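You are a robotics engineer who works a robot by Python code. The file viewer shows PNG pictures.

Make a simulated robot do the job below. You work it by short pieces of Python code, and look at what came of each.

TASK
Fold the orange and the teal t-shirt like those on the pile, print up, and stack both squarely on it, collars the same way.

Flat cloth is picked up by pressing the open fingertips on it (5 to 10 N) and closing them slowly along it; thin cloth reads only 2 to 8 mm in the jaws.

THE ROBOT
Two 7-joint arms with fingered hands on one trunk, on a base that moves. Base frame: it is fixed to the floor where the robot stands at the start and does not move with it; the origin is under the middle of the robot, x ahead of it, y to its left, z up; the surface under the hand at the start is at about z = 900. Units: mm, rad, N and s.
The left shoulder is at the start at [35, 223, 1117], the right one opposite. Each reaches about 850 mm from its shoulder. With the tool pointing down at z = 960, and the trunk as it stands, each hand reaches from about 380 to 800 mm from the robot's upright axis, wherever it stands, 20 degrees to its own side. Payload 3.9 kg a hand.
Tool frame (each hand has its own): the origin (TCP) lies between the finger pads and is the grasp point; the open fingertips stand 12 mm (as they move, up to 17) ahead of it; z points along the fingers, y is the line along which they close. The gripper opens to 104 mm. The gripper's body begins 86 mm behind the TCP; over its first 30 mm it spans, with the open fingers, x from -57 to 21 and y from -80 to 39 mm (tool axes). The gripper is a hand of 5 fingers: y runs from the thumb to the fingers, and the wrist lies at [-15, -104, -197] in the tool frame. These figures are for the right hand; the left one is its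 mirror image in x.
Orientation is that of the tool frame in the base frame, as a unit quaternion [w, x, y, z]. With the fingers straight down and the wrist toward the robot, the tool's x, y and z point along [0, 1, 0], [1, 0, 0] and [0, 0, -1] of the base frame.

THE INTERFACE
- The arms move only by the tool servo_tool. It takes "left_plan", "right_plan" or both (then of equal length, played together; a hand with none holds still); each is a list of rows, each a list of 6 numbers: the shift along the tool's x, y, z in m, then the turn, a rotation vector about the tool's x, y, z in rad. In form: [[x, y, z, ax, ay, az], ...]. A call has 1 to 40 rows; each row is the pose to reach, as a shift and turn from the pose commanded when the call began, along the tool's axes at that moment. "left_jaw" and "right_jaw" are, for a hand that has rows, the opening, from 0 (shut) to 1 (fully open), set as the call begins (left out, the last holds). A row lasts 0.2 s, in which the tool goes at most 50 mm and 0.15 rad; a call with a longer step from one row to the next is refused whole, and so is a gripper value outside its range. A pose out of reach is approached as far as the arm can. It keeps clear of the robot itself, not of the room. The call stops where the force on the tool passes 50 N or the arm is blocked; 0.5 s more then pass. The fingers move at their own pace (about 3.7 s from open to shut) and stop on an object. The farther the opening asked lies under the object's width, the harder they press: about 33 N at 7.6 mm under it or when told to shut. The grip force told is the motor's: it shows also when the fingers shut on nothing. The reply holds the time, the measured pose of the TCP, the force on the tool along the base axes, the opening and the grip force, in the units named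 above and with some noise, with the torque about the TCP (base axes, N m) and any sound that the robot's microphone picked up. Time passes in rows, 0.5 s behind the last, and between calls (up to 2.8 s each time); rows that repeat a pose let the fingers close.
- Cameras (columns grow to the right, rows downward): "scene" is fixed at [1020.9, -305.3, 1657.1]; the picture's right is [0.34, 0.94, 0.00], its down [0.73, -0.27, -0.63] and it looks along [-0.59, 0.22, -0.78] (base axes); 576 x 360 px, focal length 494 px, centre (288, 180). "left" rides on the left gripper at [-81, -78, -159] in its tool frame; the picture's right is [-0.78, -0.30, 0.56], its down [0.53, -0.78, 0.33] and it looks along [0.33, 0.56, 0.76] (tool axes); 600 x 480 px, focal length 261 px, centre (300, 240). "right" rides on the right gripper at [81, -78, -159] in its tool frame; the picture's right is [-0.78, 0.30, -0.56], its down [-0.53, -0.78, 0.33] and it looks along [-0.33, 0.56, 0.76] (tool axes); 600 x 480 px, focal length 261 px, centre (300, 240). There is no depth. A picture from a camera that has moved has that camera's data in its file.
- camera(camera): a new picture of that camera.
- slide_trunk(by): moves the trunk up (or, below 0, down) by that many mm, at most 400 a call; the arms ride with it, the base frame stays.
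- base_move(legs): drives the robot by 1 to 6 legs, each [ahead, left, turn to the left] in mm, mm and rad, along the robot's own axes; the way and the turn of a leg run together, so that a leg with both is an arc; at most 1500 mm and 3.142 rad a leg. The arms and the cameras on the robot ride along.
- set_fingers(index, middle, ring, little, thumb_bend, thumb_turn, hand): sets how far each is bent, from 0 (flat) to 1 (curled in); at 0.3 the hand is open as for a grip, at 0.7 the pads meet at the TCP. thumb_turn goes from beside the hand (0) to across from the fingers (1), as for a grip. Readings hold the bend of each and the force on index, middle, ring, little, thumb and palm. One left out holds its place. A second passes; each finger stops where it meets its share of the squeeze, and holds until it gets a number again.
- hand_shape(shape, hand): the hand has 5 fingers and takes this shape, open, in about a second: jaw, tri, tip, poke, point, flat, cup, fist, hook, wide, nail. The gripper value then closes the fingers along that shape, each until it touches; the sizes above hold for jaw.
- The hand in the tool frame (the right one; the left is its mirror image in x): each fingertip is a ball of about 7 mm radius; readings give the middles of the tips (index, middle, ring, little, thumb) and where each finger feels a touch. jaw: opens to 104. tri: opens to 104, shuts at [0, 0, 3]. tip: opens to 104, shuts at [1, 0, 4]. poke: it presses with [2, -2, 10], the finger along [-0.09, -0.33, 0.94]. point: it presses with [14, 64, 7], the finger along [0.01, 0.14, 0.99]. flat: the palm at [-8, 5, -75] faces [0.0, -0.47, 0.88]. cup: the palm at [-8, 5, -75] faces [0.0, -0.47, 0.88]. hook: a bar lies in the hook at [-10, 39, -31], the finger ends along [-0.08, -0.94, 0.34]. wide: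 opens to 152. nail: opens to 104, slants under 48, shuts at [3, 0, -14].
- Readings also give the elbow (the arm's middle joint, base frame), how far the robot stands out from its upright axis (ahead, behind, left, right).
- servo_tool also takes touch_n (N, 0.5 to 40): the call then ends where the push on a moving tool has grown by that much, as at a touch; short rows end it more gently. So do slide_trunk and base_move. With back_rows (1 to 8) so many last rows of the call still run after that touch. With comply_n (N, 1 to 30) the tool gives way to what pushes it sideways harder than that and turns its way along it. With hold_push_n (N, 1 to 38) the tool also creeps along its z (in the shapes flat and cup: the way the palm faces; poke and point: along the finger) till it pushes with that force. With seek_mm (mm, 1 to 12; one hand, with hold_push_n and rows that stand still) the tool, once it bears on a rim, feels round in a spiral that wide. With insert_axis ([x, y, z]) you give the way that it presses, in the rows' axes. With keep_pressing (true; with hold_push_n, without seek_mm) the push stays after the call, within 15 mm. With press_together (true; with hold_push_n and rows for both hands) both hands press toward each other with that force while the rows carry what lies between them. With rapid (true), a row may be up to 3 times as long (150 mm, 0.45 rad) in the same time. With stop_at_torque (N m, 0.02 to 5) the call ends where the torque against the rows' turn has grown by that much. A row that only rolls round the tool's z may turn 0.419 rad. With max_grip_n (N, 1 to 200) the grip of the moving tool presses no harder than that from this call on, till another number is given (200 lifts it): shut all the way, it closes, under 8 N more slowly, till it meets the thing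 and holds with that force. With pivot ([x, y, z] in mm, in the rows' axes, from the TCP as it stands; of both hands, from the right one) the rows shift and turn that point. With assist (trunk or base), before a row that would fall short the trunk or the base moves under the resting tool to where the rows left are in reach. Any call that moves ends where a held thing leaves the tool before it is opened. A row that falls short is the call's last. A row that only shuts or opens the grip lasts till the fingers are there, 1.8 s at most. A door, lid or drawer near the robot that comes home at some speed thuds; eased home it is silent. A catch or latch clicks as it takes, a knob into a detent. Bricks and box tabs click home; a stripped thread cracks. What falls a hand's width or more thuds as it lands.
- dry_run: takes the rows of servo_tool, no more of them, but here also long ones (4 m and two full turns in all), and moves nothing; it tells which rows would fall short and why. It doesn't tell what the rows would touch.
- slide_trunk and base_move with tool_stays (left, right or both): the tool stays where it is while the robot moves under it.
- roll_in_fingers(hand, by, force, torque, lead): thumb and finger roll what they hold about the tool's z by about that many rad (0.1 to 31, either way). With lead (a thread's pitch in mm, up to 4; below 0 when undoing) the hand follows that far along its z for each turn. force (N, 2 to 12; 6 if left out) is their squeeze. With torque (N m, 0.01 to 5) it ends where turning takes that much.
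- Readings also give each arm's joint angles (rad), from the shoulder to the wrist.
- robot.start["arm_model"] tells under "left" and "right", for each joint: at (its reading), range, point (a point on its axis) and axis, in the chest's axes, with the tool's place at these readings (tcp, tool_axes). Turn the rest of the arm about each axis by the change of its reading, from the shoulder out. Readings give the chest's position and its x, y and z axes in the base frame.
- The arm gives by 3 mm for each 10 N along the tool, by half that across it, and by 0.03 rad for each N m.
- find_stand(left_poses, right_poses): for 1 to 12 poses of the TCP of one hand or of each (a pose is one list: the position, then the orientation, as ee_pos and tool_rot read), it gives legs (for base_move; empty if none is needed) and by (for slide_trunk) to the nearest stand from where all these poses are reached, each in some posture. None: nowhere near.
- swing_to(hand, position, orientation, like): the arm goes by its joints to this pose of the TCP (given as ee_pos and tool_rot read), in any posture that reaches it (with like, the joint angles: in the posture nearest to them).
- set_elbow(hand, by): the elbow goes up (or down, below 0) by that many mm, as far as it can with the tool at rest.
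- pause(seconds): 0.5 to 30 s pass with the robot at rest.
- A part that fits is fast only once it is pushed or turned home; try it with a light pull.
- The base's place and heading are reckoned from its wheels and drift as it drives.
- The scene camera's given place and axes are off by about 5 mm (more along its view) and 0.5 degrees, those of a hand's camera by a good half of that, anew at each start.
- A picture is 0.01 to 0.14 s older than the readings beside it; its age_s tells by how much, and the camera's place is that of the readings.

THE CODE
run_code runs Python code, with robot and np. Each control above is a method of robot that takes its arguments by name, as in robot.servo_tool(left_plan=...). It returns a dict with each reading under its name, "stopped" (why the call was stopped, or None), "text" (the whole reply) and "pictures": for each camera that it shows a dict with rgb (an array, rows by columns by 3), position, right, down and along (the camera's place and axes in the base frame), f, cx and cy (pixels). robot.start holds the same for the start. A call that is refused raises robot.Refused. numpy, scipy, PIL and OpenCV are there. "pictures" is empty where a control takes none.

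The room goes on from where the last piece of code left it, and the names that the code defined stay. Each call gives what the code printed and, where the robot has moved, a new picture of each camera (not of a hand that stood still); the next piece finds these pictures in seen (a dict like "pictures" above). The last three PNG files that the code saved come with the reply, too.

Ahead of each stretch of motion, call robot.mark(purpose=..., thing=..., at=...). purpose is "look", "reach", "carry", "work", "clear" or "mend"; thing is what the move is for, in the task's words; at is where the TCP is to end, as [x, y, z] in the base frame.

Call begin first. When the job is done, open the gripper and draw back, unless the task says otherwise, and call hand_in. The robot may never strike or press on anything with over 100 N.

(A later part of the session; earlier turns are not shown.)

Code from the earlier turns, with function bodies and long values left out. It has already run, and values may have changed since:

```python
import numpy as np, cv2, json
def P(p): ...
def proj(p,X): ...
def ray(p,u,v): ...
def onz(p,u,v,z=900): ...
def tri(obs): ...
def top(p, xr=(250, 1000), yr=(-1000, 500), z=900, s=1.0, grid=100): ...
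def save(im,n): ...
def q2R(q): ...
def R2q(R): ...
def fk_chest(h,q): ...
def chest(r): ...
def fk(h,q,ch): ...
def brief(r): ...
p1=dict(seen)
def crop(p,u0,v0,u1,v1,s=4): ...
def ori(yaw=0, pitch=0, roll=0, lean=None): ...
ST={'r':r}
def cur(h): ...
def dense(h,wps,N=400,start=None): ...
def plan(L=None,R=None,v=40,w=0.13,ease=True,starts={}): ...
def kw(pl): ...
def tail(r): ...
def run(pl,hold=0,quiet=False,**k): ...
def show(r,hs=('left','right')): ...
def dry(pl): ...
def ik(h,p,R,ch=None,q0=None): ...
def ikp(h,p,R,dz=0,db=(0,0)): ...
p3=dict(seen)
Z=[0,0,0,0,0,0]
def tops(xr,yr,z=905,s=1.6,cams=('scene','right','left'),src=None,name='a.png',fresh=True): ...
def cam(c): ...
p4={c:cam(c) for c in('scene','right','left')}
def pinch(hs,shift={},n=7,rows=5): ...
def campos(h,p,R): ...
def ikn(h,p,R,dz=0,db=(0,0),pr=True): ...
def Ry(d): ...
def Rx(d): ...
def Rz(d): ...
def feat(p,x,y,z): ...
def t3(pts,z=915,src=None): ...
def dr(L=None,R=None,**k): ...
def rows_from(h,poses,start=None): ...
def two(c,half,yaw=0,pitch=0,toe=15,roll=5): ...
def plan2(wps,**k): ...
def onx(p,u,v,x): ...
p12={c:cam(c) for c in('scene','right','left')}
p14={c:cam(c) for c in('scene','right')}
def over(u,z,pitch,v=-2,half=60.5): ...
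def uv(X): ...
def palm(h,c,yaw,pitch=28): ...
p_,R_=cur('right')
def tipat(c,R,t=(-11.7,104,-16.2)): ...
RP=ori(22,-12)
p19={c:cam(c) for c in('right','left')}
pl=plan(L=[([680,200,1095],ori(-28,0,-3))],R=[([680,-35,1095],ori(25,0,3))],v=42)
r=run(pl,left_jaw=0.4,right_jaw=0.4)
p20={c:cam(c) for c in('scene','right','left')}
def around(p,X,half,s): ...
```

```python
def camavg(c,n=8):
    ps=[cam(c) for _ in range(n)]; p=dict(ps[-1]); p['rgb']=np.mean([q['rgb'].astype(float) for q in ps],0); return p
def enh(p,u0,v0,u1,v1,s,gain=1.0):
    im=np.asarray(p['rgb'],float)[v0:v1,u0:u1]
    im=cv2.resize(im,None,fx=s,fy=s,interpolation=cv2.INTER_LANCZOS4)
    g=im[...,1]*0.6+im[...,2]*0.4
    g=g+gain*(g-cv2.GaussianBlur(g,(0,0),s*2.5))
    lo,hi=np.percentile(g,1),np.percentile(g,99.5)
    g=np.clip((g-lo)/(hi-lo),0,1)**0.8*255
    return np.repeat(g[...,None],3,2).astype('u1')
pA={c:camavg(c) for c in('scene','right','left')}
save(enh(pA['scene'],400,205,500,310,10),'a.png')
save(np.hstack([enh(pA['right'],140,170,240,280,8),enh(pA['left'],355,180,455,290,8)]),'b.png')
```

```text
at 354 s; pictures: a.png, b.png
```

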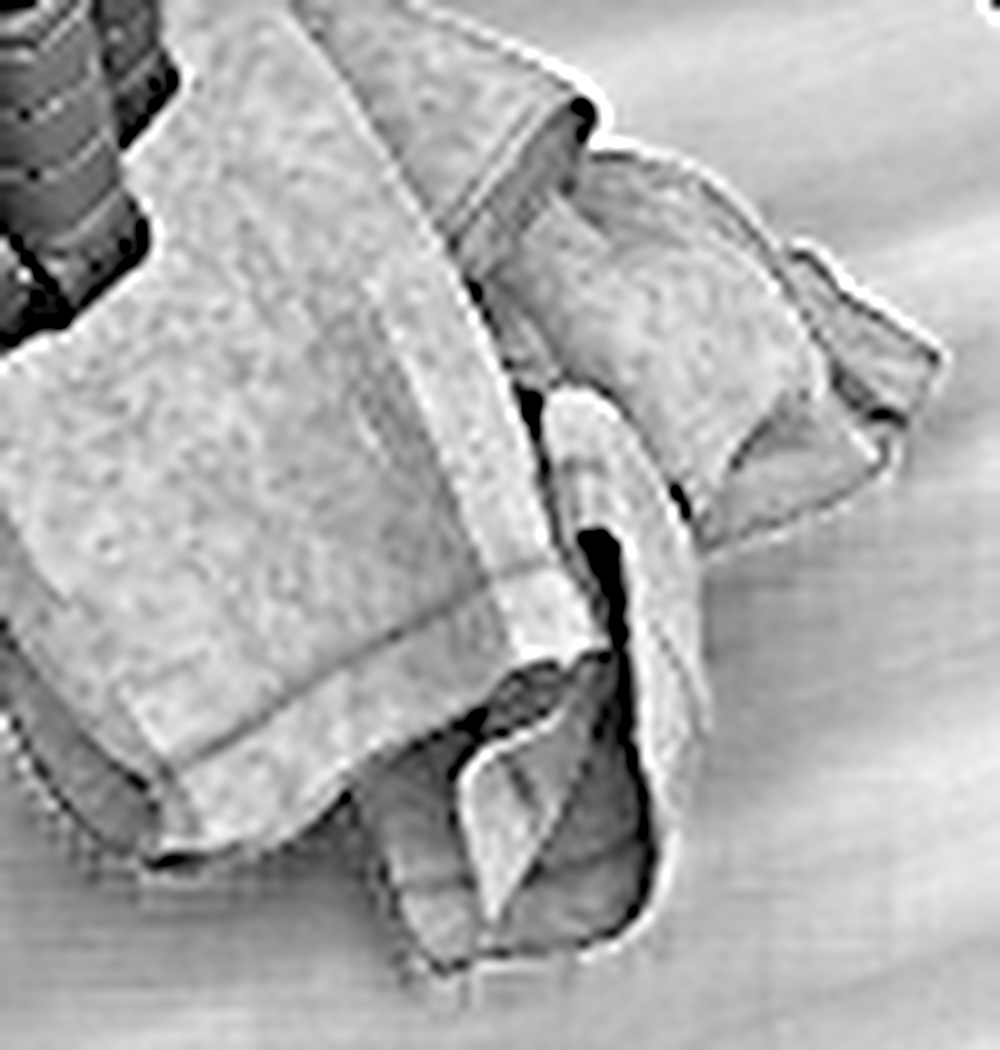

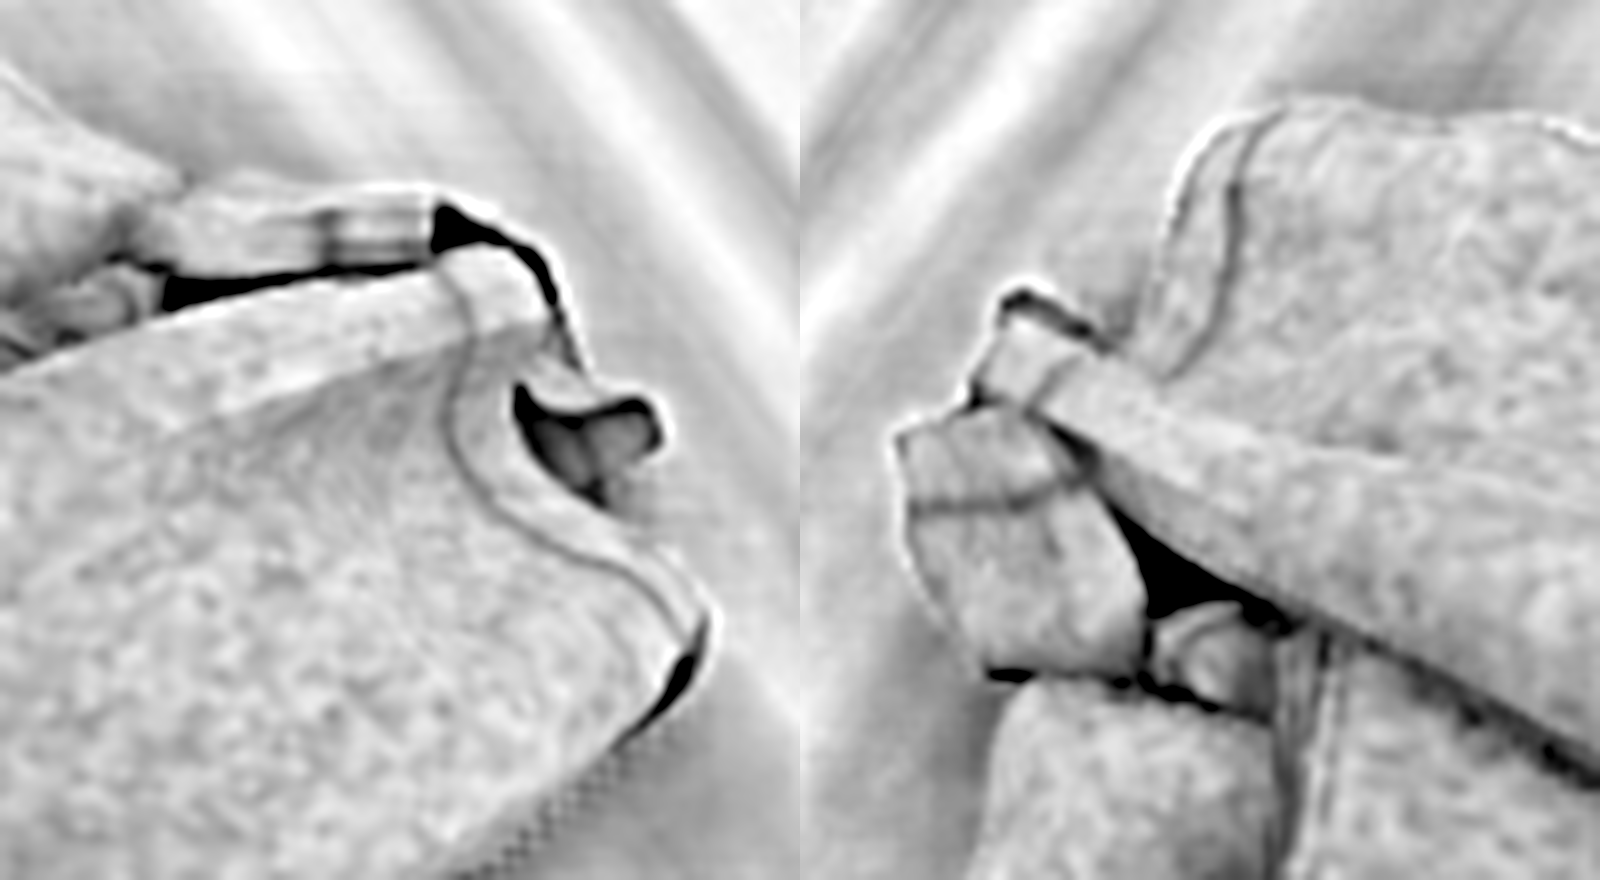

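```python
pA={c:camavg(c,10) for c in('scene','right','left')}
def u8(p): q=dict(p); q['rgb']=np.clip(p['rgb'],0,255).astype('u1'); return q
pB={c:u8(pA[c]) for c in pA}
def gam(im,g=0.6): return (np.clip(im/255.,0,1)**g*255).astype('u1')
save(gam(crop(pB['scene'],370,195,530,330,7)),'a.png')
save(gam(around(pB['right'],[670,85,920],110,5)),'b.png')
save(gam(around(pB['left'],[670,85,920],110,5)),'c.png')
show(ST['r'])
```

```text
crop origin 49 136 scale 5
crop origin 324 136 scale 5
t 353.8 stopped None chest z 1191.6 [("left joints allow a turn about the tool's z of", [1.745, -2.618]), ("right joints allow a turn about the tool's z of", [2.269, -1.745])]
  left [679.7, 200.6, 1094.5] F [-0.7, 0.7, 0.0] w 41.6 g 0.0 ff [0.0, 0.0, 0.1, 0.1, 0.0, 0.1] q [1.65, 0.82, -1.32, 1.65, 1.44, -1.23, 0.38] el [390.0, 475.0, 1208.0]
  right [679.6, -34.1, 1095.4] F [0.4, 0.5, -0.4] w 42.2 g 0.0 ff [0.0, 0.0, 0.0, 0.1, 0.0, 0.1] q [1.76, 0.56, -1.48, 1.61, 1.36, -1.19, 0.69] el [433.0, -353.0, 1239.0]
at 354 s; pictures: a.png, b.png, c.png
```

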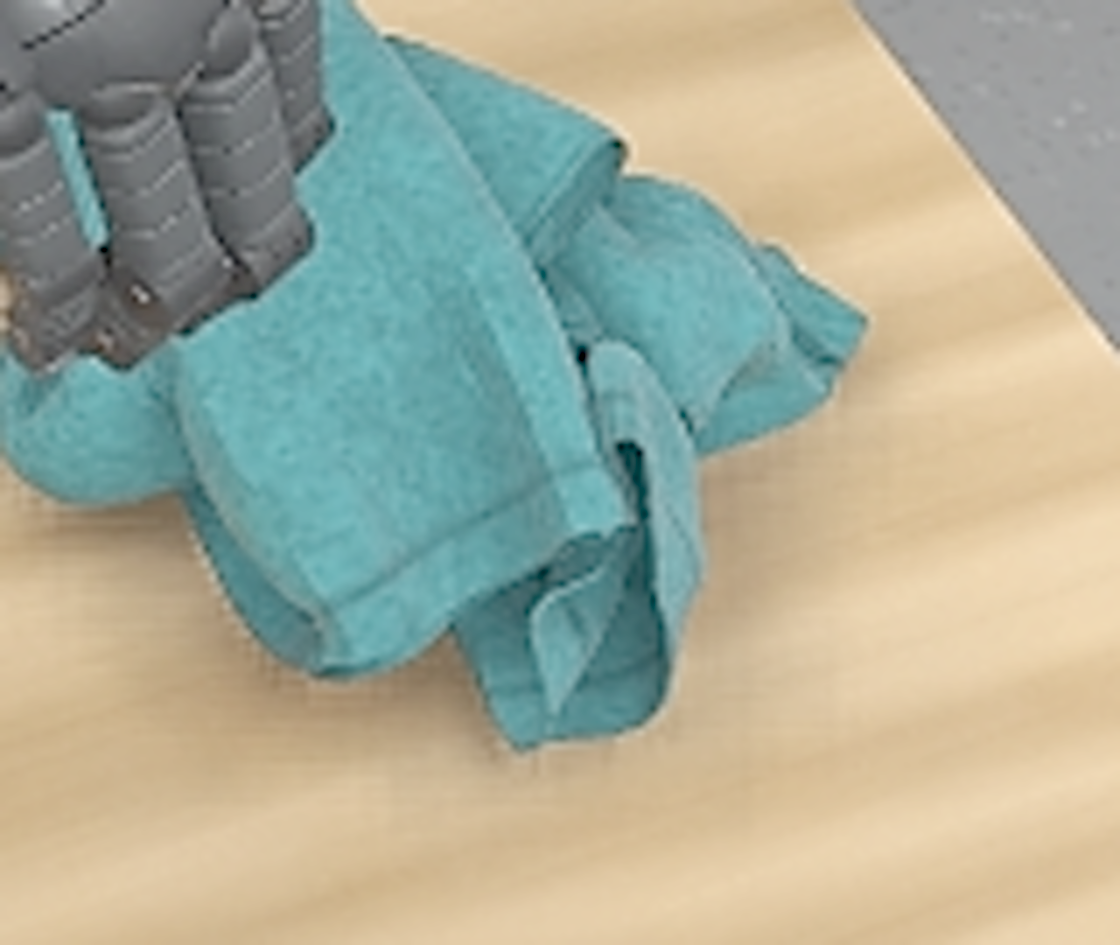

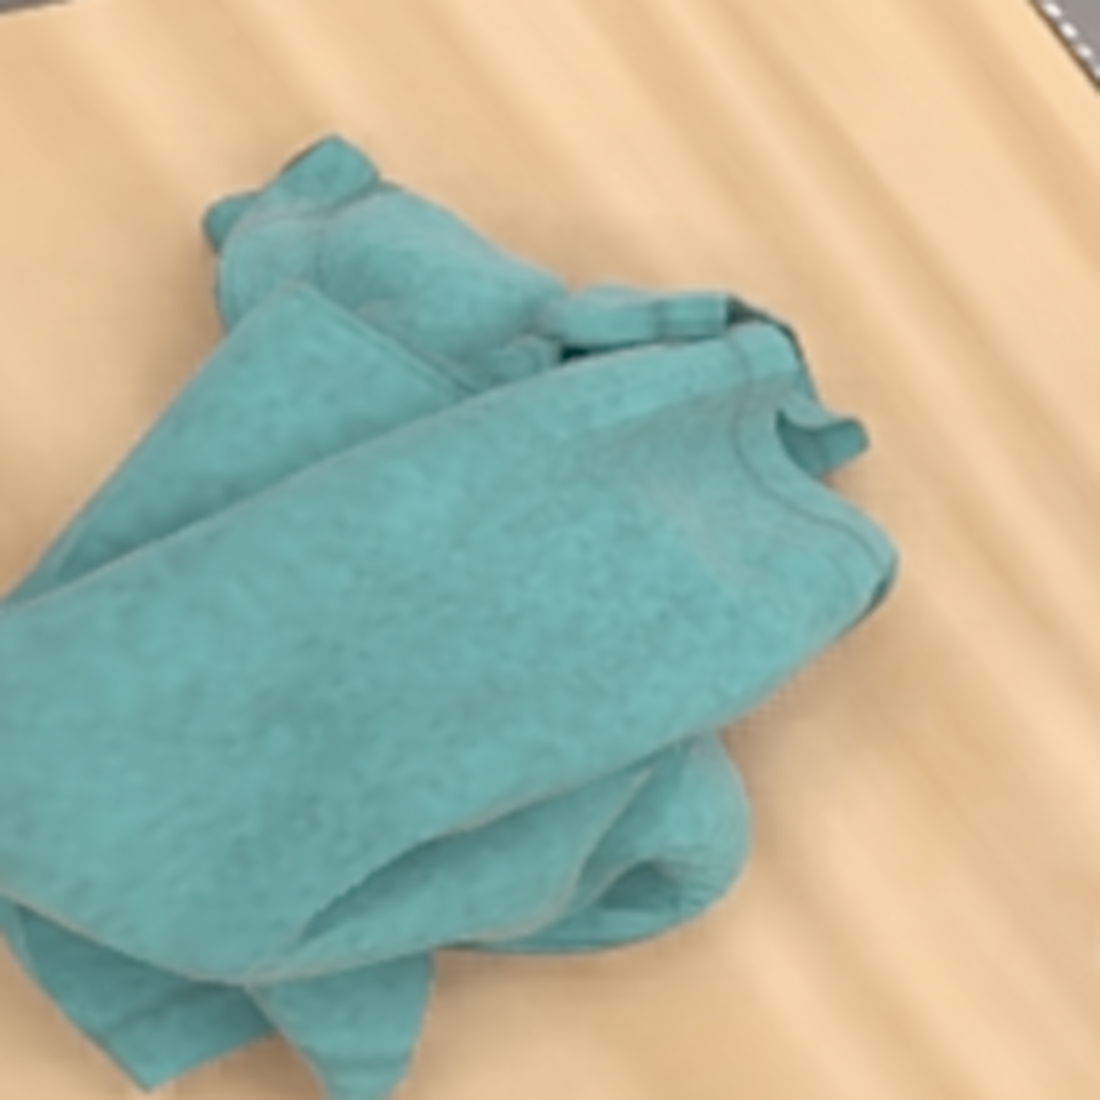

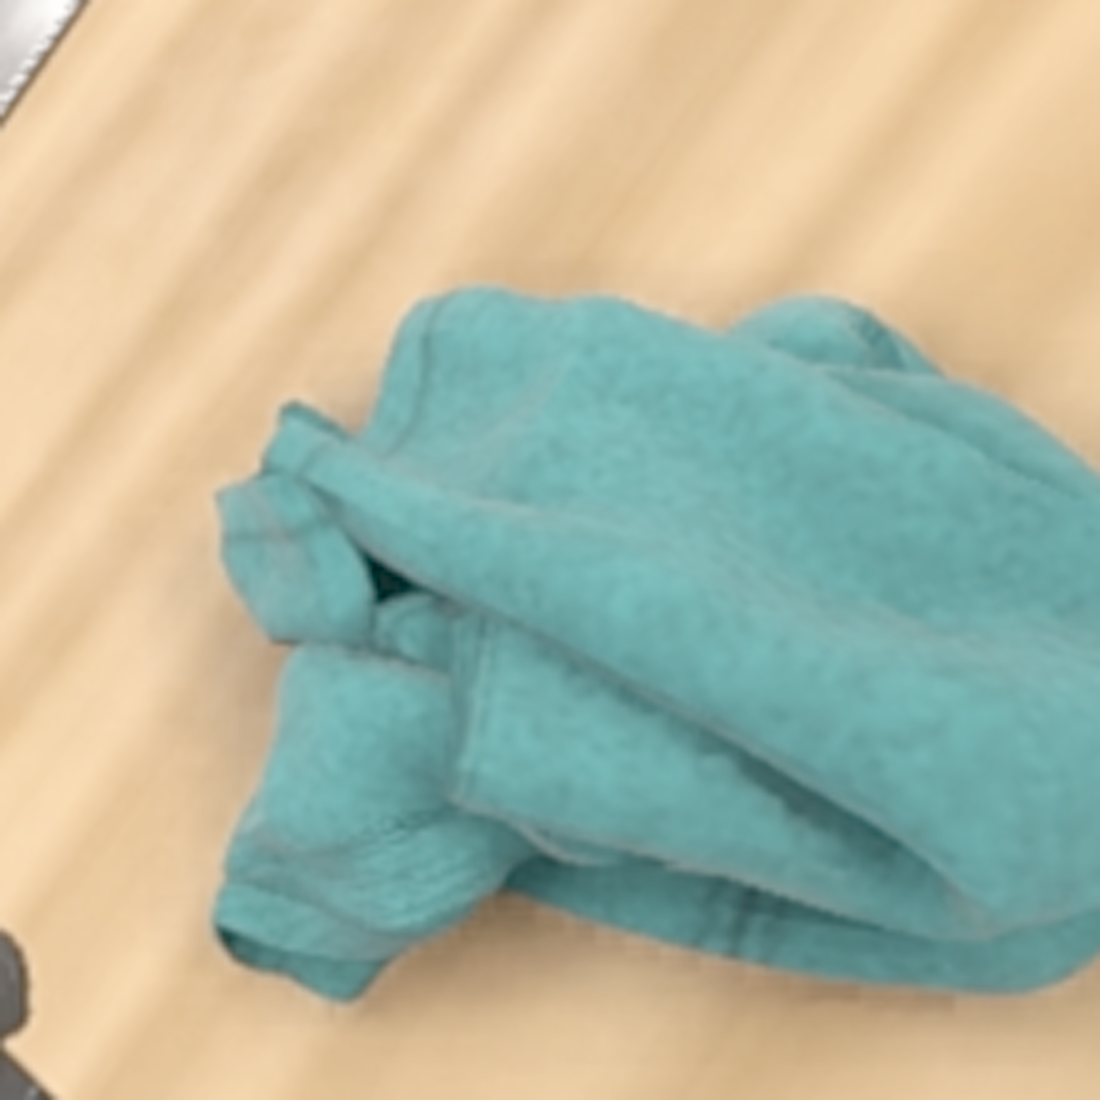

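```python
names=[k for k,v in list(globals().items()) if isinstance(v,dict) and any(isinstance(x,dict) and 'rgb' in x for x in v.values())]
print(names)
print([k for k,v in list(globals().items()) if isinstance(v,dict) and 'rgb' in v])
ims=[]
for k in names:
    v=globals()[k]
    for c in ('right','left'):
        if c in v:
            im=np.clip(v[c]['rgb'],0,255).astype('u1'); im=cv2.resize(im,(250,200),interpolation=cv2.INTER_AREA); cv2.putText(im,k+c[0],(3,15),0,0.5,(255,0,0),1); ims.append(im)
while len(ims)%8: ims.append(np.zeros_like(ims[0]))
save(np.vstack([np.hstack(ims[i:i+8]) for i in range(0,len(ims),8)]),'a.png')
```

```text
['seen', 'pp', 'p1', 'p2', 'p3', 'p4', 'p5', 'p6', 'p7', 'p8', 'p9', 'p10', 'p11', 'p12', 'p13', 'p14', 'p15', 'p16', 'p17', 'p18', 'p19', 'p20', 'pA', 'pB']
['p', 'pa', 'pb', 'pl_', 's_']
at 354 s; pictures: a.png
```

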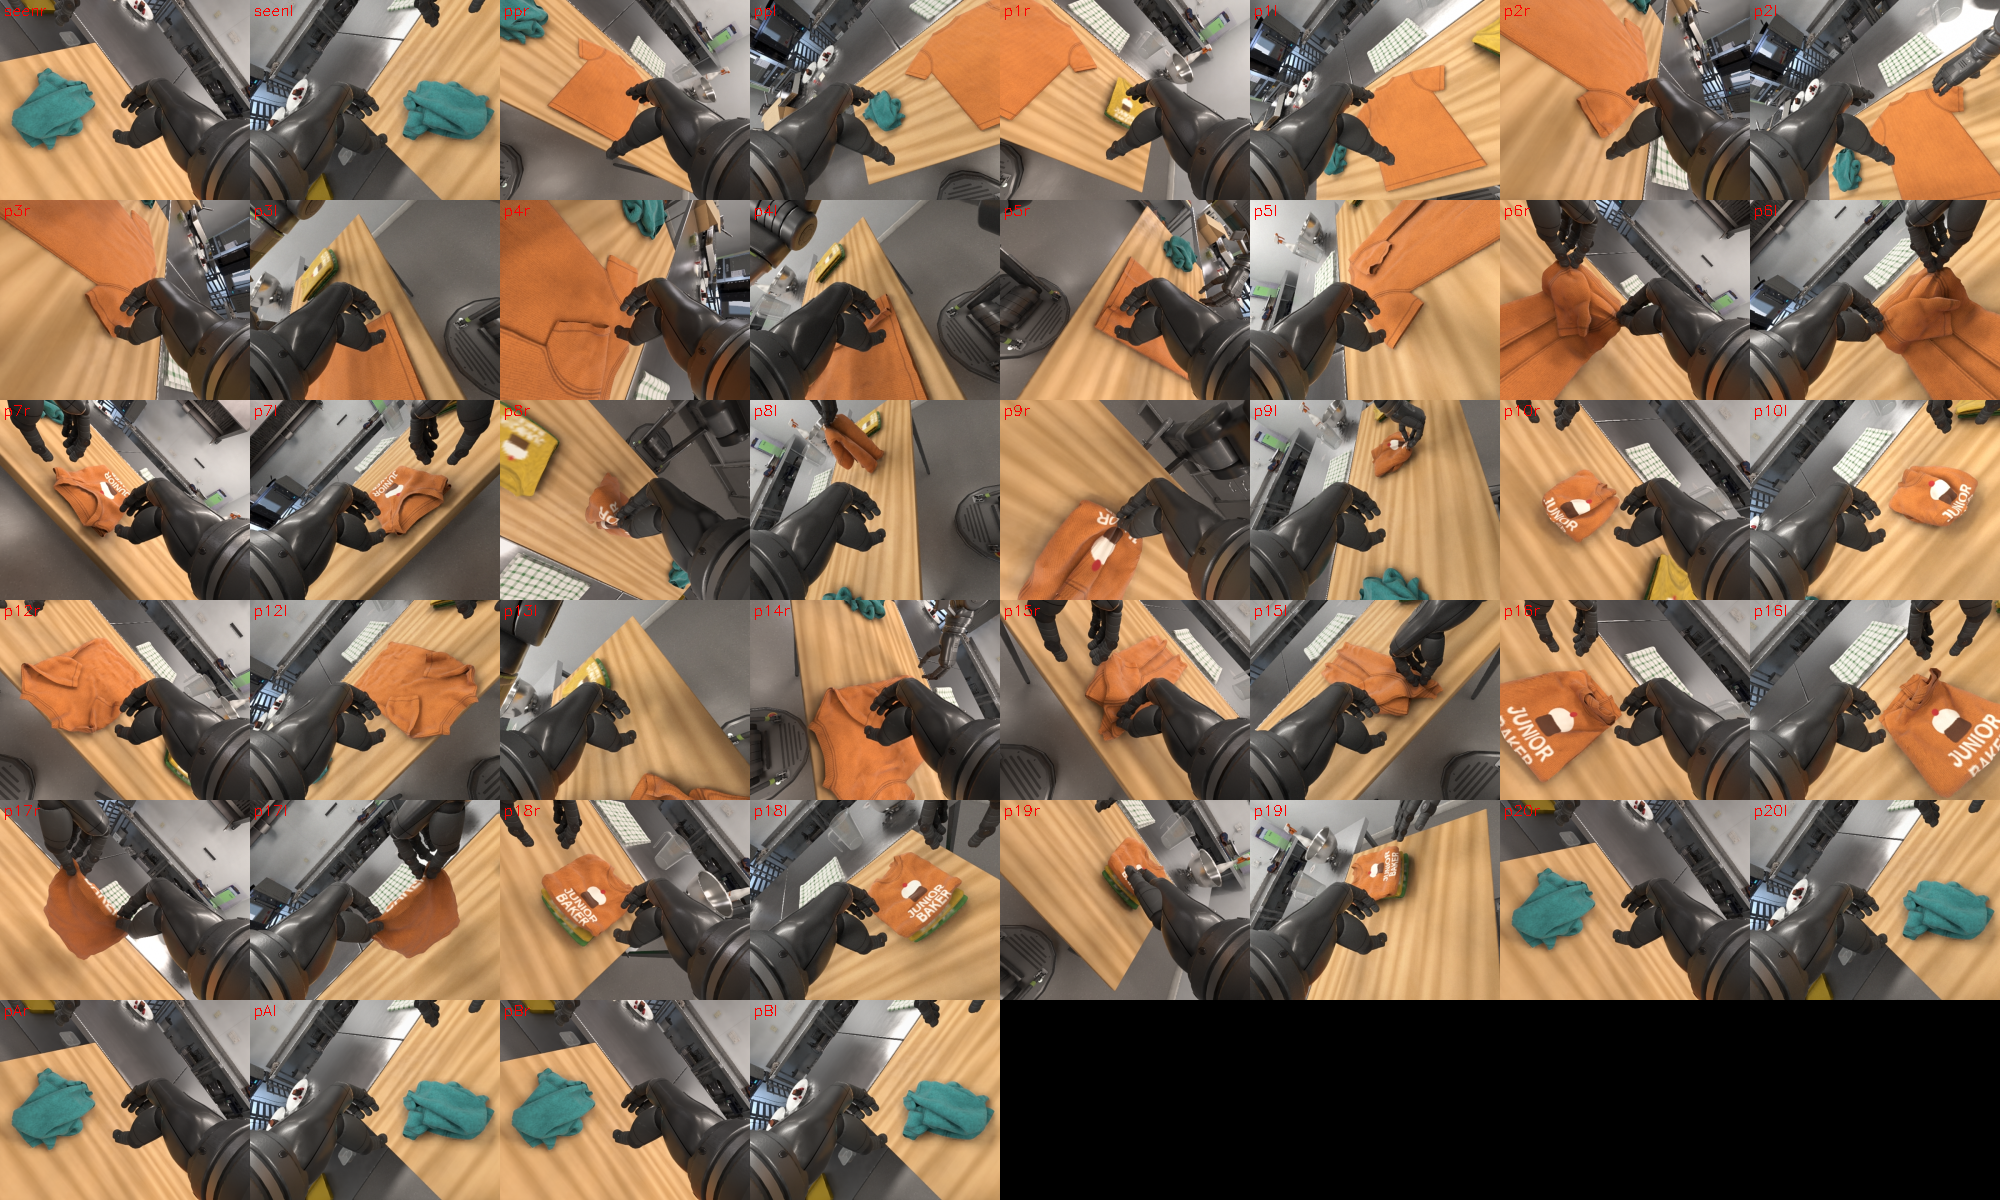

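```python
save(gam(np.hstack([crop(p1['left'],250,130,600,480,2.6),crop(p4['right'],0,130,350,480,2.6)]),0.8),'a.png')
save(gam(np.hstack([crop(p12['right'],30,70,330,370,3),crop(p12['left'],280,70,580,370,3)]),0.8),'b.png')
save(gam(np.hstack([crop(p3['left'],280,200,560,480,3),crop(p14['right'],80,200,360,480,3)]),0.8),'c.png')
```

```text
at 354 s; pictures: a.png, b.png, c.png
```

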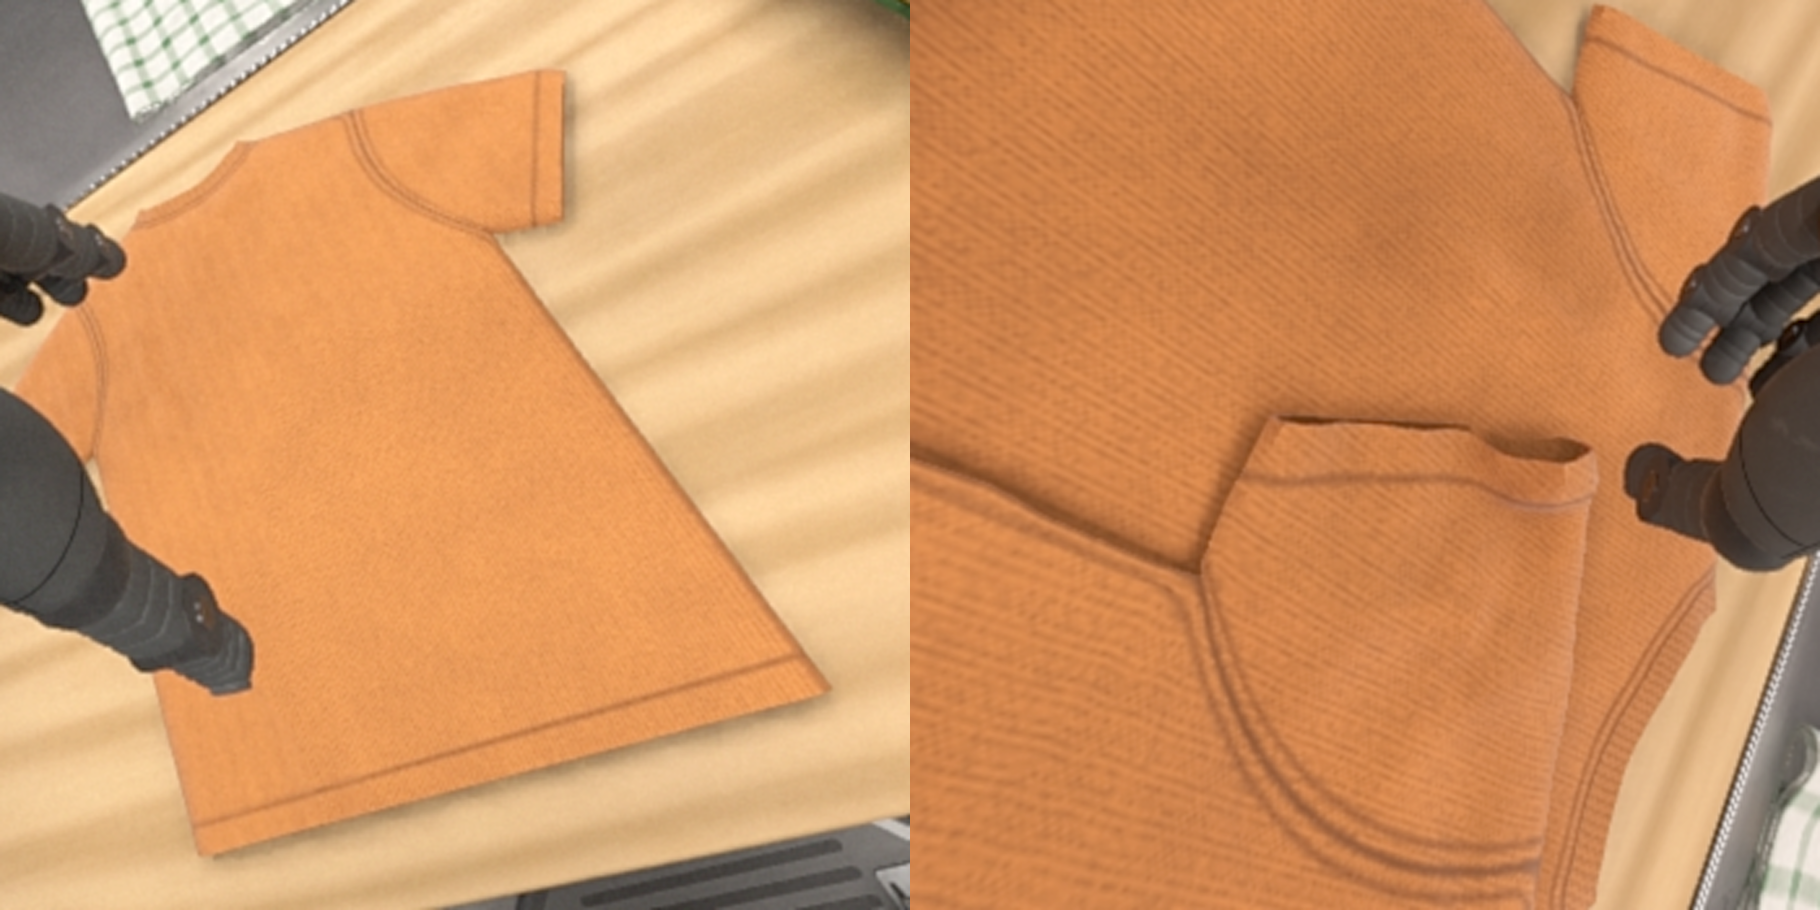

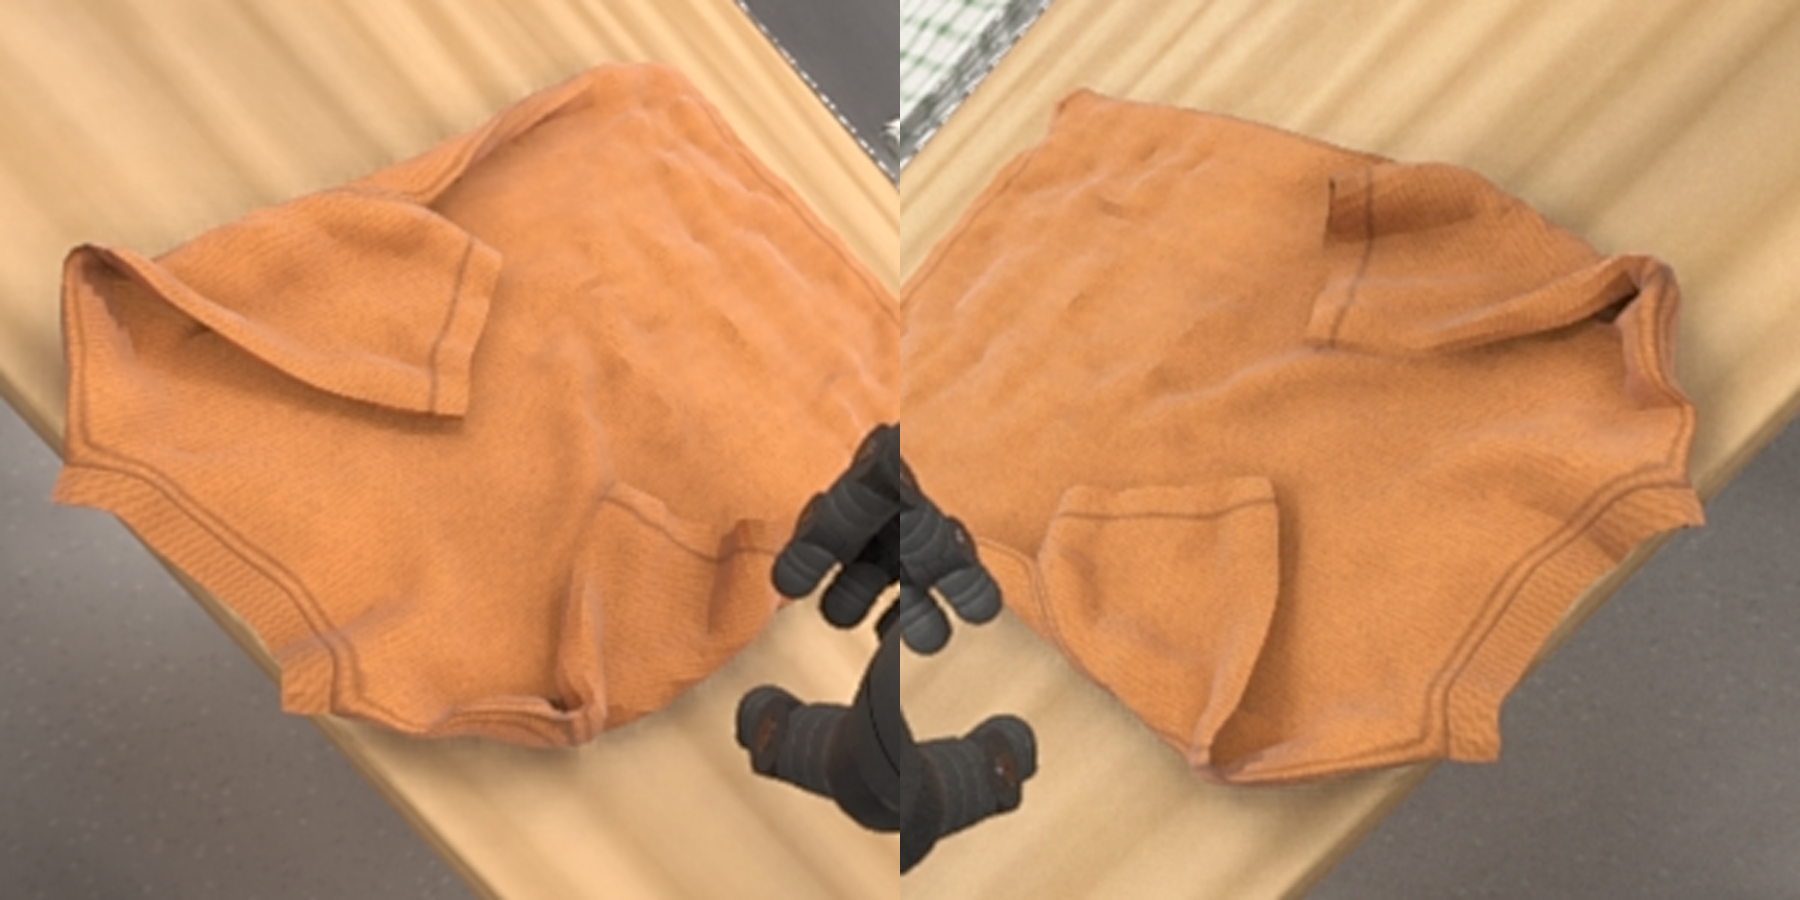

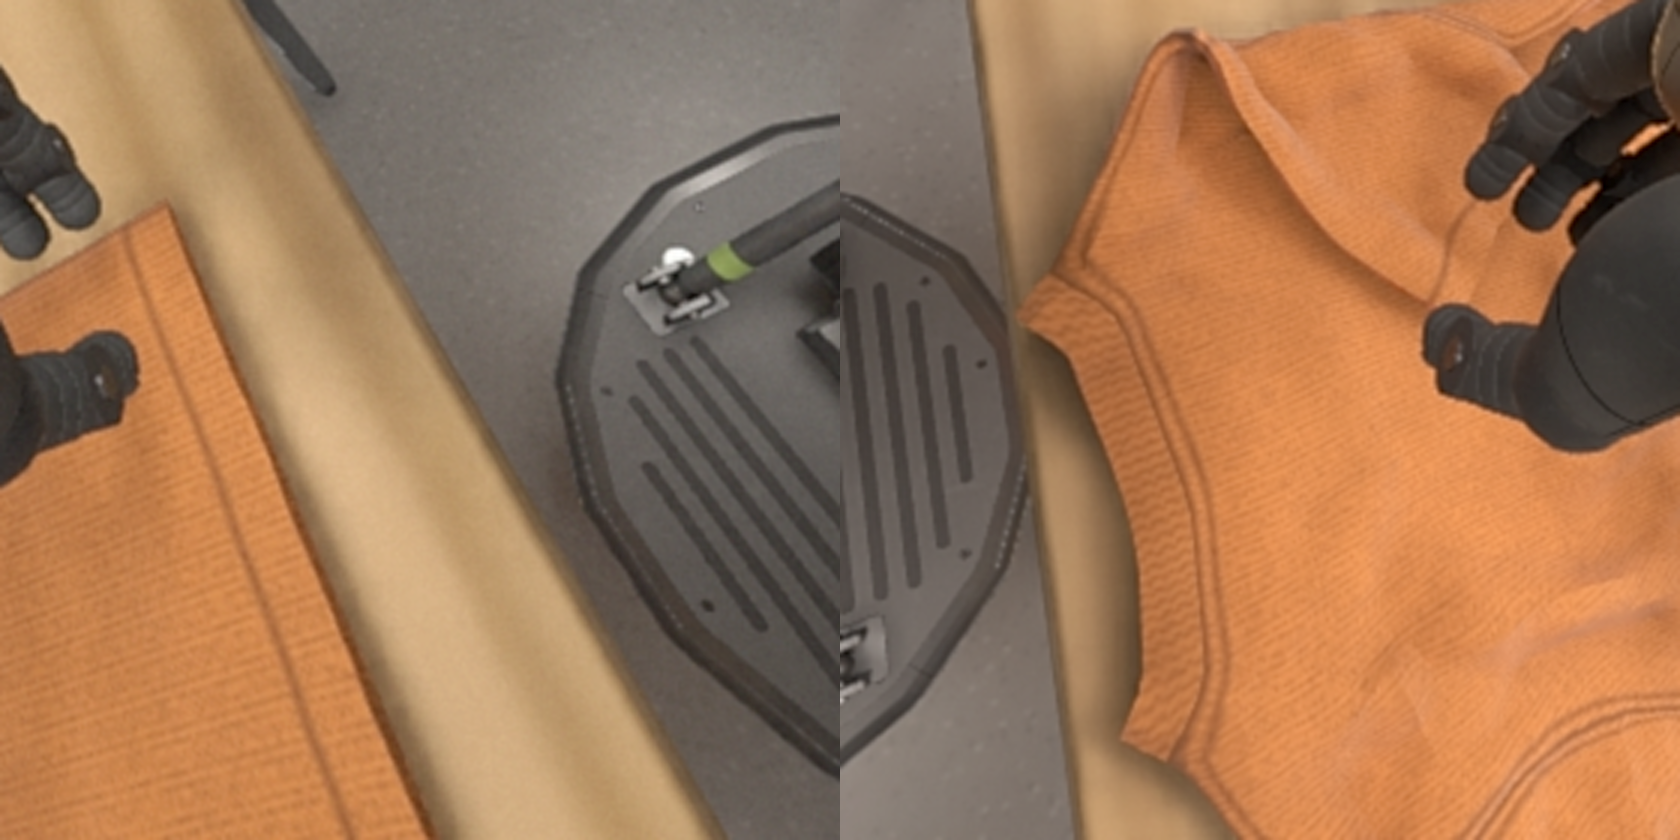

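```python
X=[750,90,930]
ims=[]
for k,c in [('pp','right'),('pp','left'),('p4','right'),('p5','right'),('p9','left'),('p1','left'),('p2','left'),('p15','left')]:
    p=globals()[k][c]; uv,z=proj(p,X); print(k,c,np.round(p['position']),np.round(uv),round(float(z)))
    h=int(np.clip(130*261/z,25,90))
    im=around(p,X,h,500/(2*h)); im=cv2.resize(im,(500,500)); ims.append(gam(im,0.55))
save(np.vstack([np.hstack(ims[:4]),np.hstack(ims[4:])]),'a.png')
pS=camavg('scene',30)
save(enh(pS,410,235,485,310,14,1.0),'b.png')
pR=camavg('right',20); pL=camavg('left',20)
save(np.hstack([enh(pR,150,180,235,265,11,1.0),enh(pL,355,195,440,280,11,1.0)]),'c.png')
```

```text
pp right [ 329. -264. 1318.] [67. -7.] 410
crop origin 0 0 scale 3.048780487804878
pp left [ 416. -107. 1352.] [293. 233.] 573
crop origin 234 174 scale 4.237288135593221
p4 right [ 626. -350. 1103.] [382.  64.] 393
crop origin 296 0 scale 2.9069767441860463
p5 right [ 375. -493. 1108.] [461. 152.] 585
crop origin 404 95 scale 4.385964912280702
p9 left [ 491.  -88. 1261.] [265. 493.] 326
crop origin 174 300 scale 2.7777777777777777
p1 left [ 488. -482. 1352.] [188. 334.] 661
crop origin 136 282 scale 4.901960784313726
p2 left [ 572. -467. 1422.] [218. 366.] 662
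crop origin 166 314 scale 4.901960784313726
p15 left [ 342. -410. 1126.] [-16. 388.] 404
crop origin 0 304 scale 2.9761904761904763
at 354 s; pictures: a.png, b.png, c.png
```

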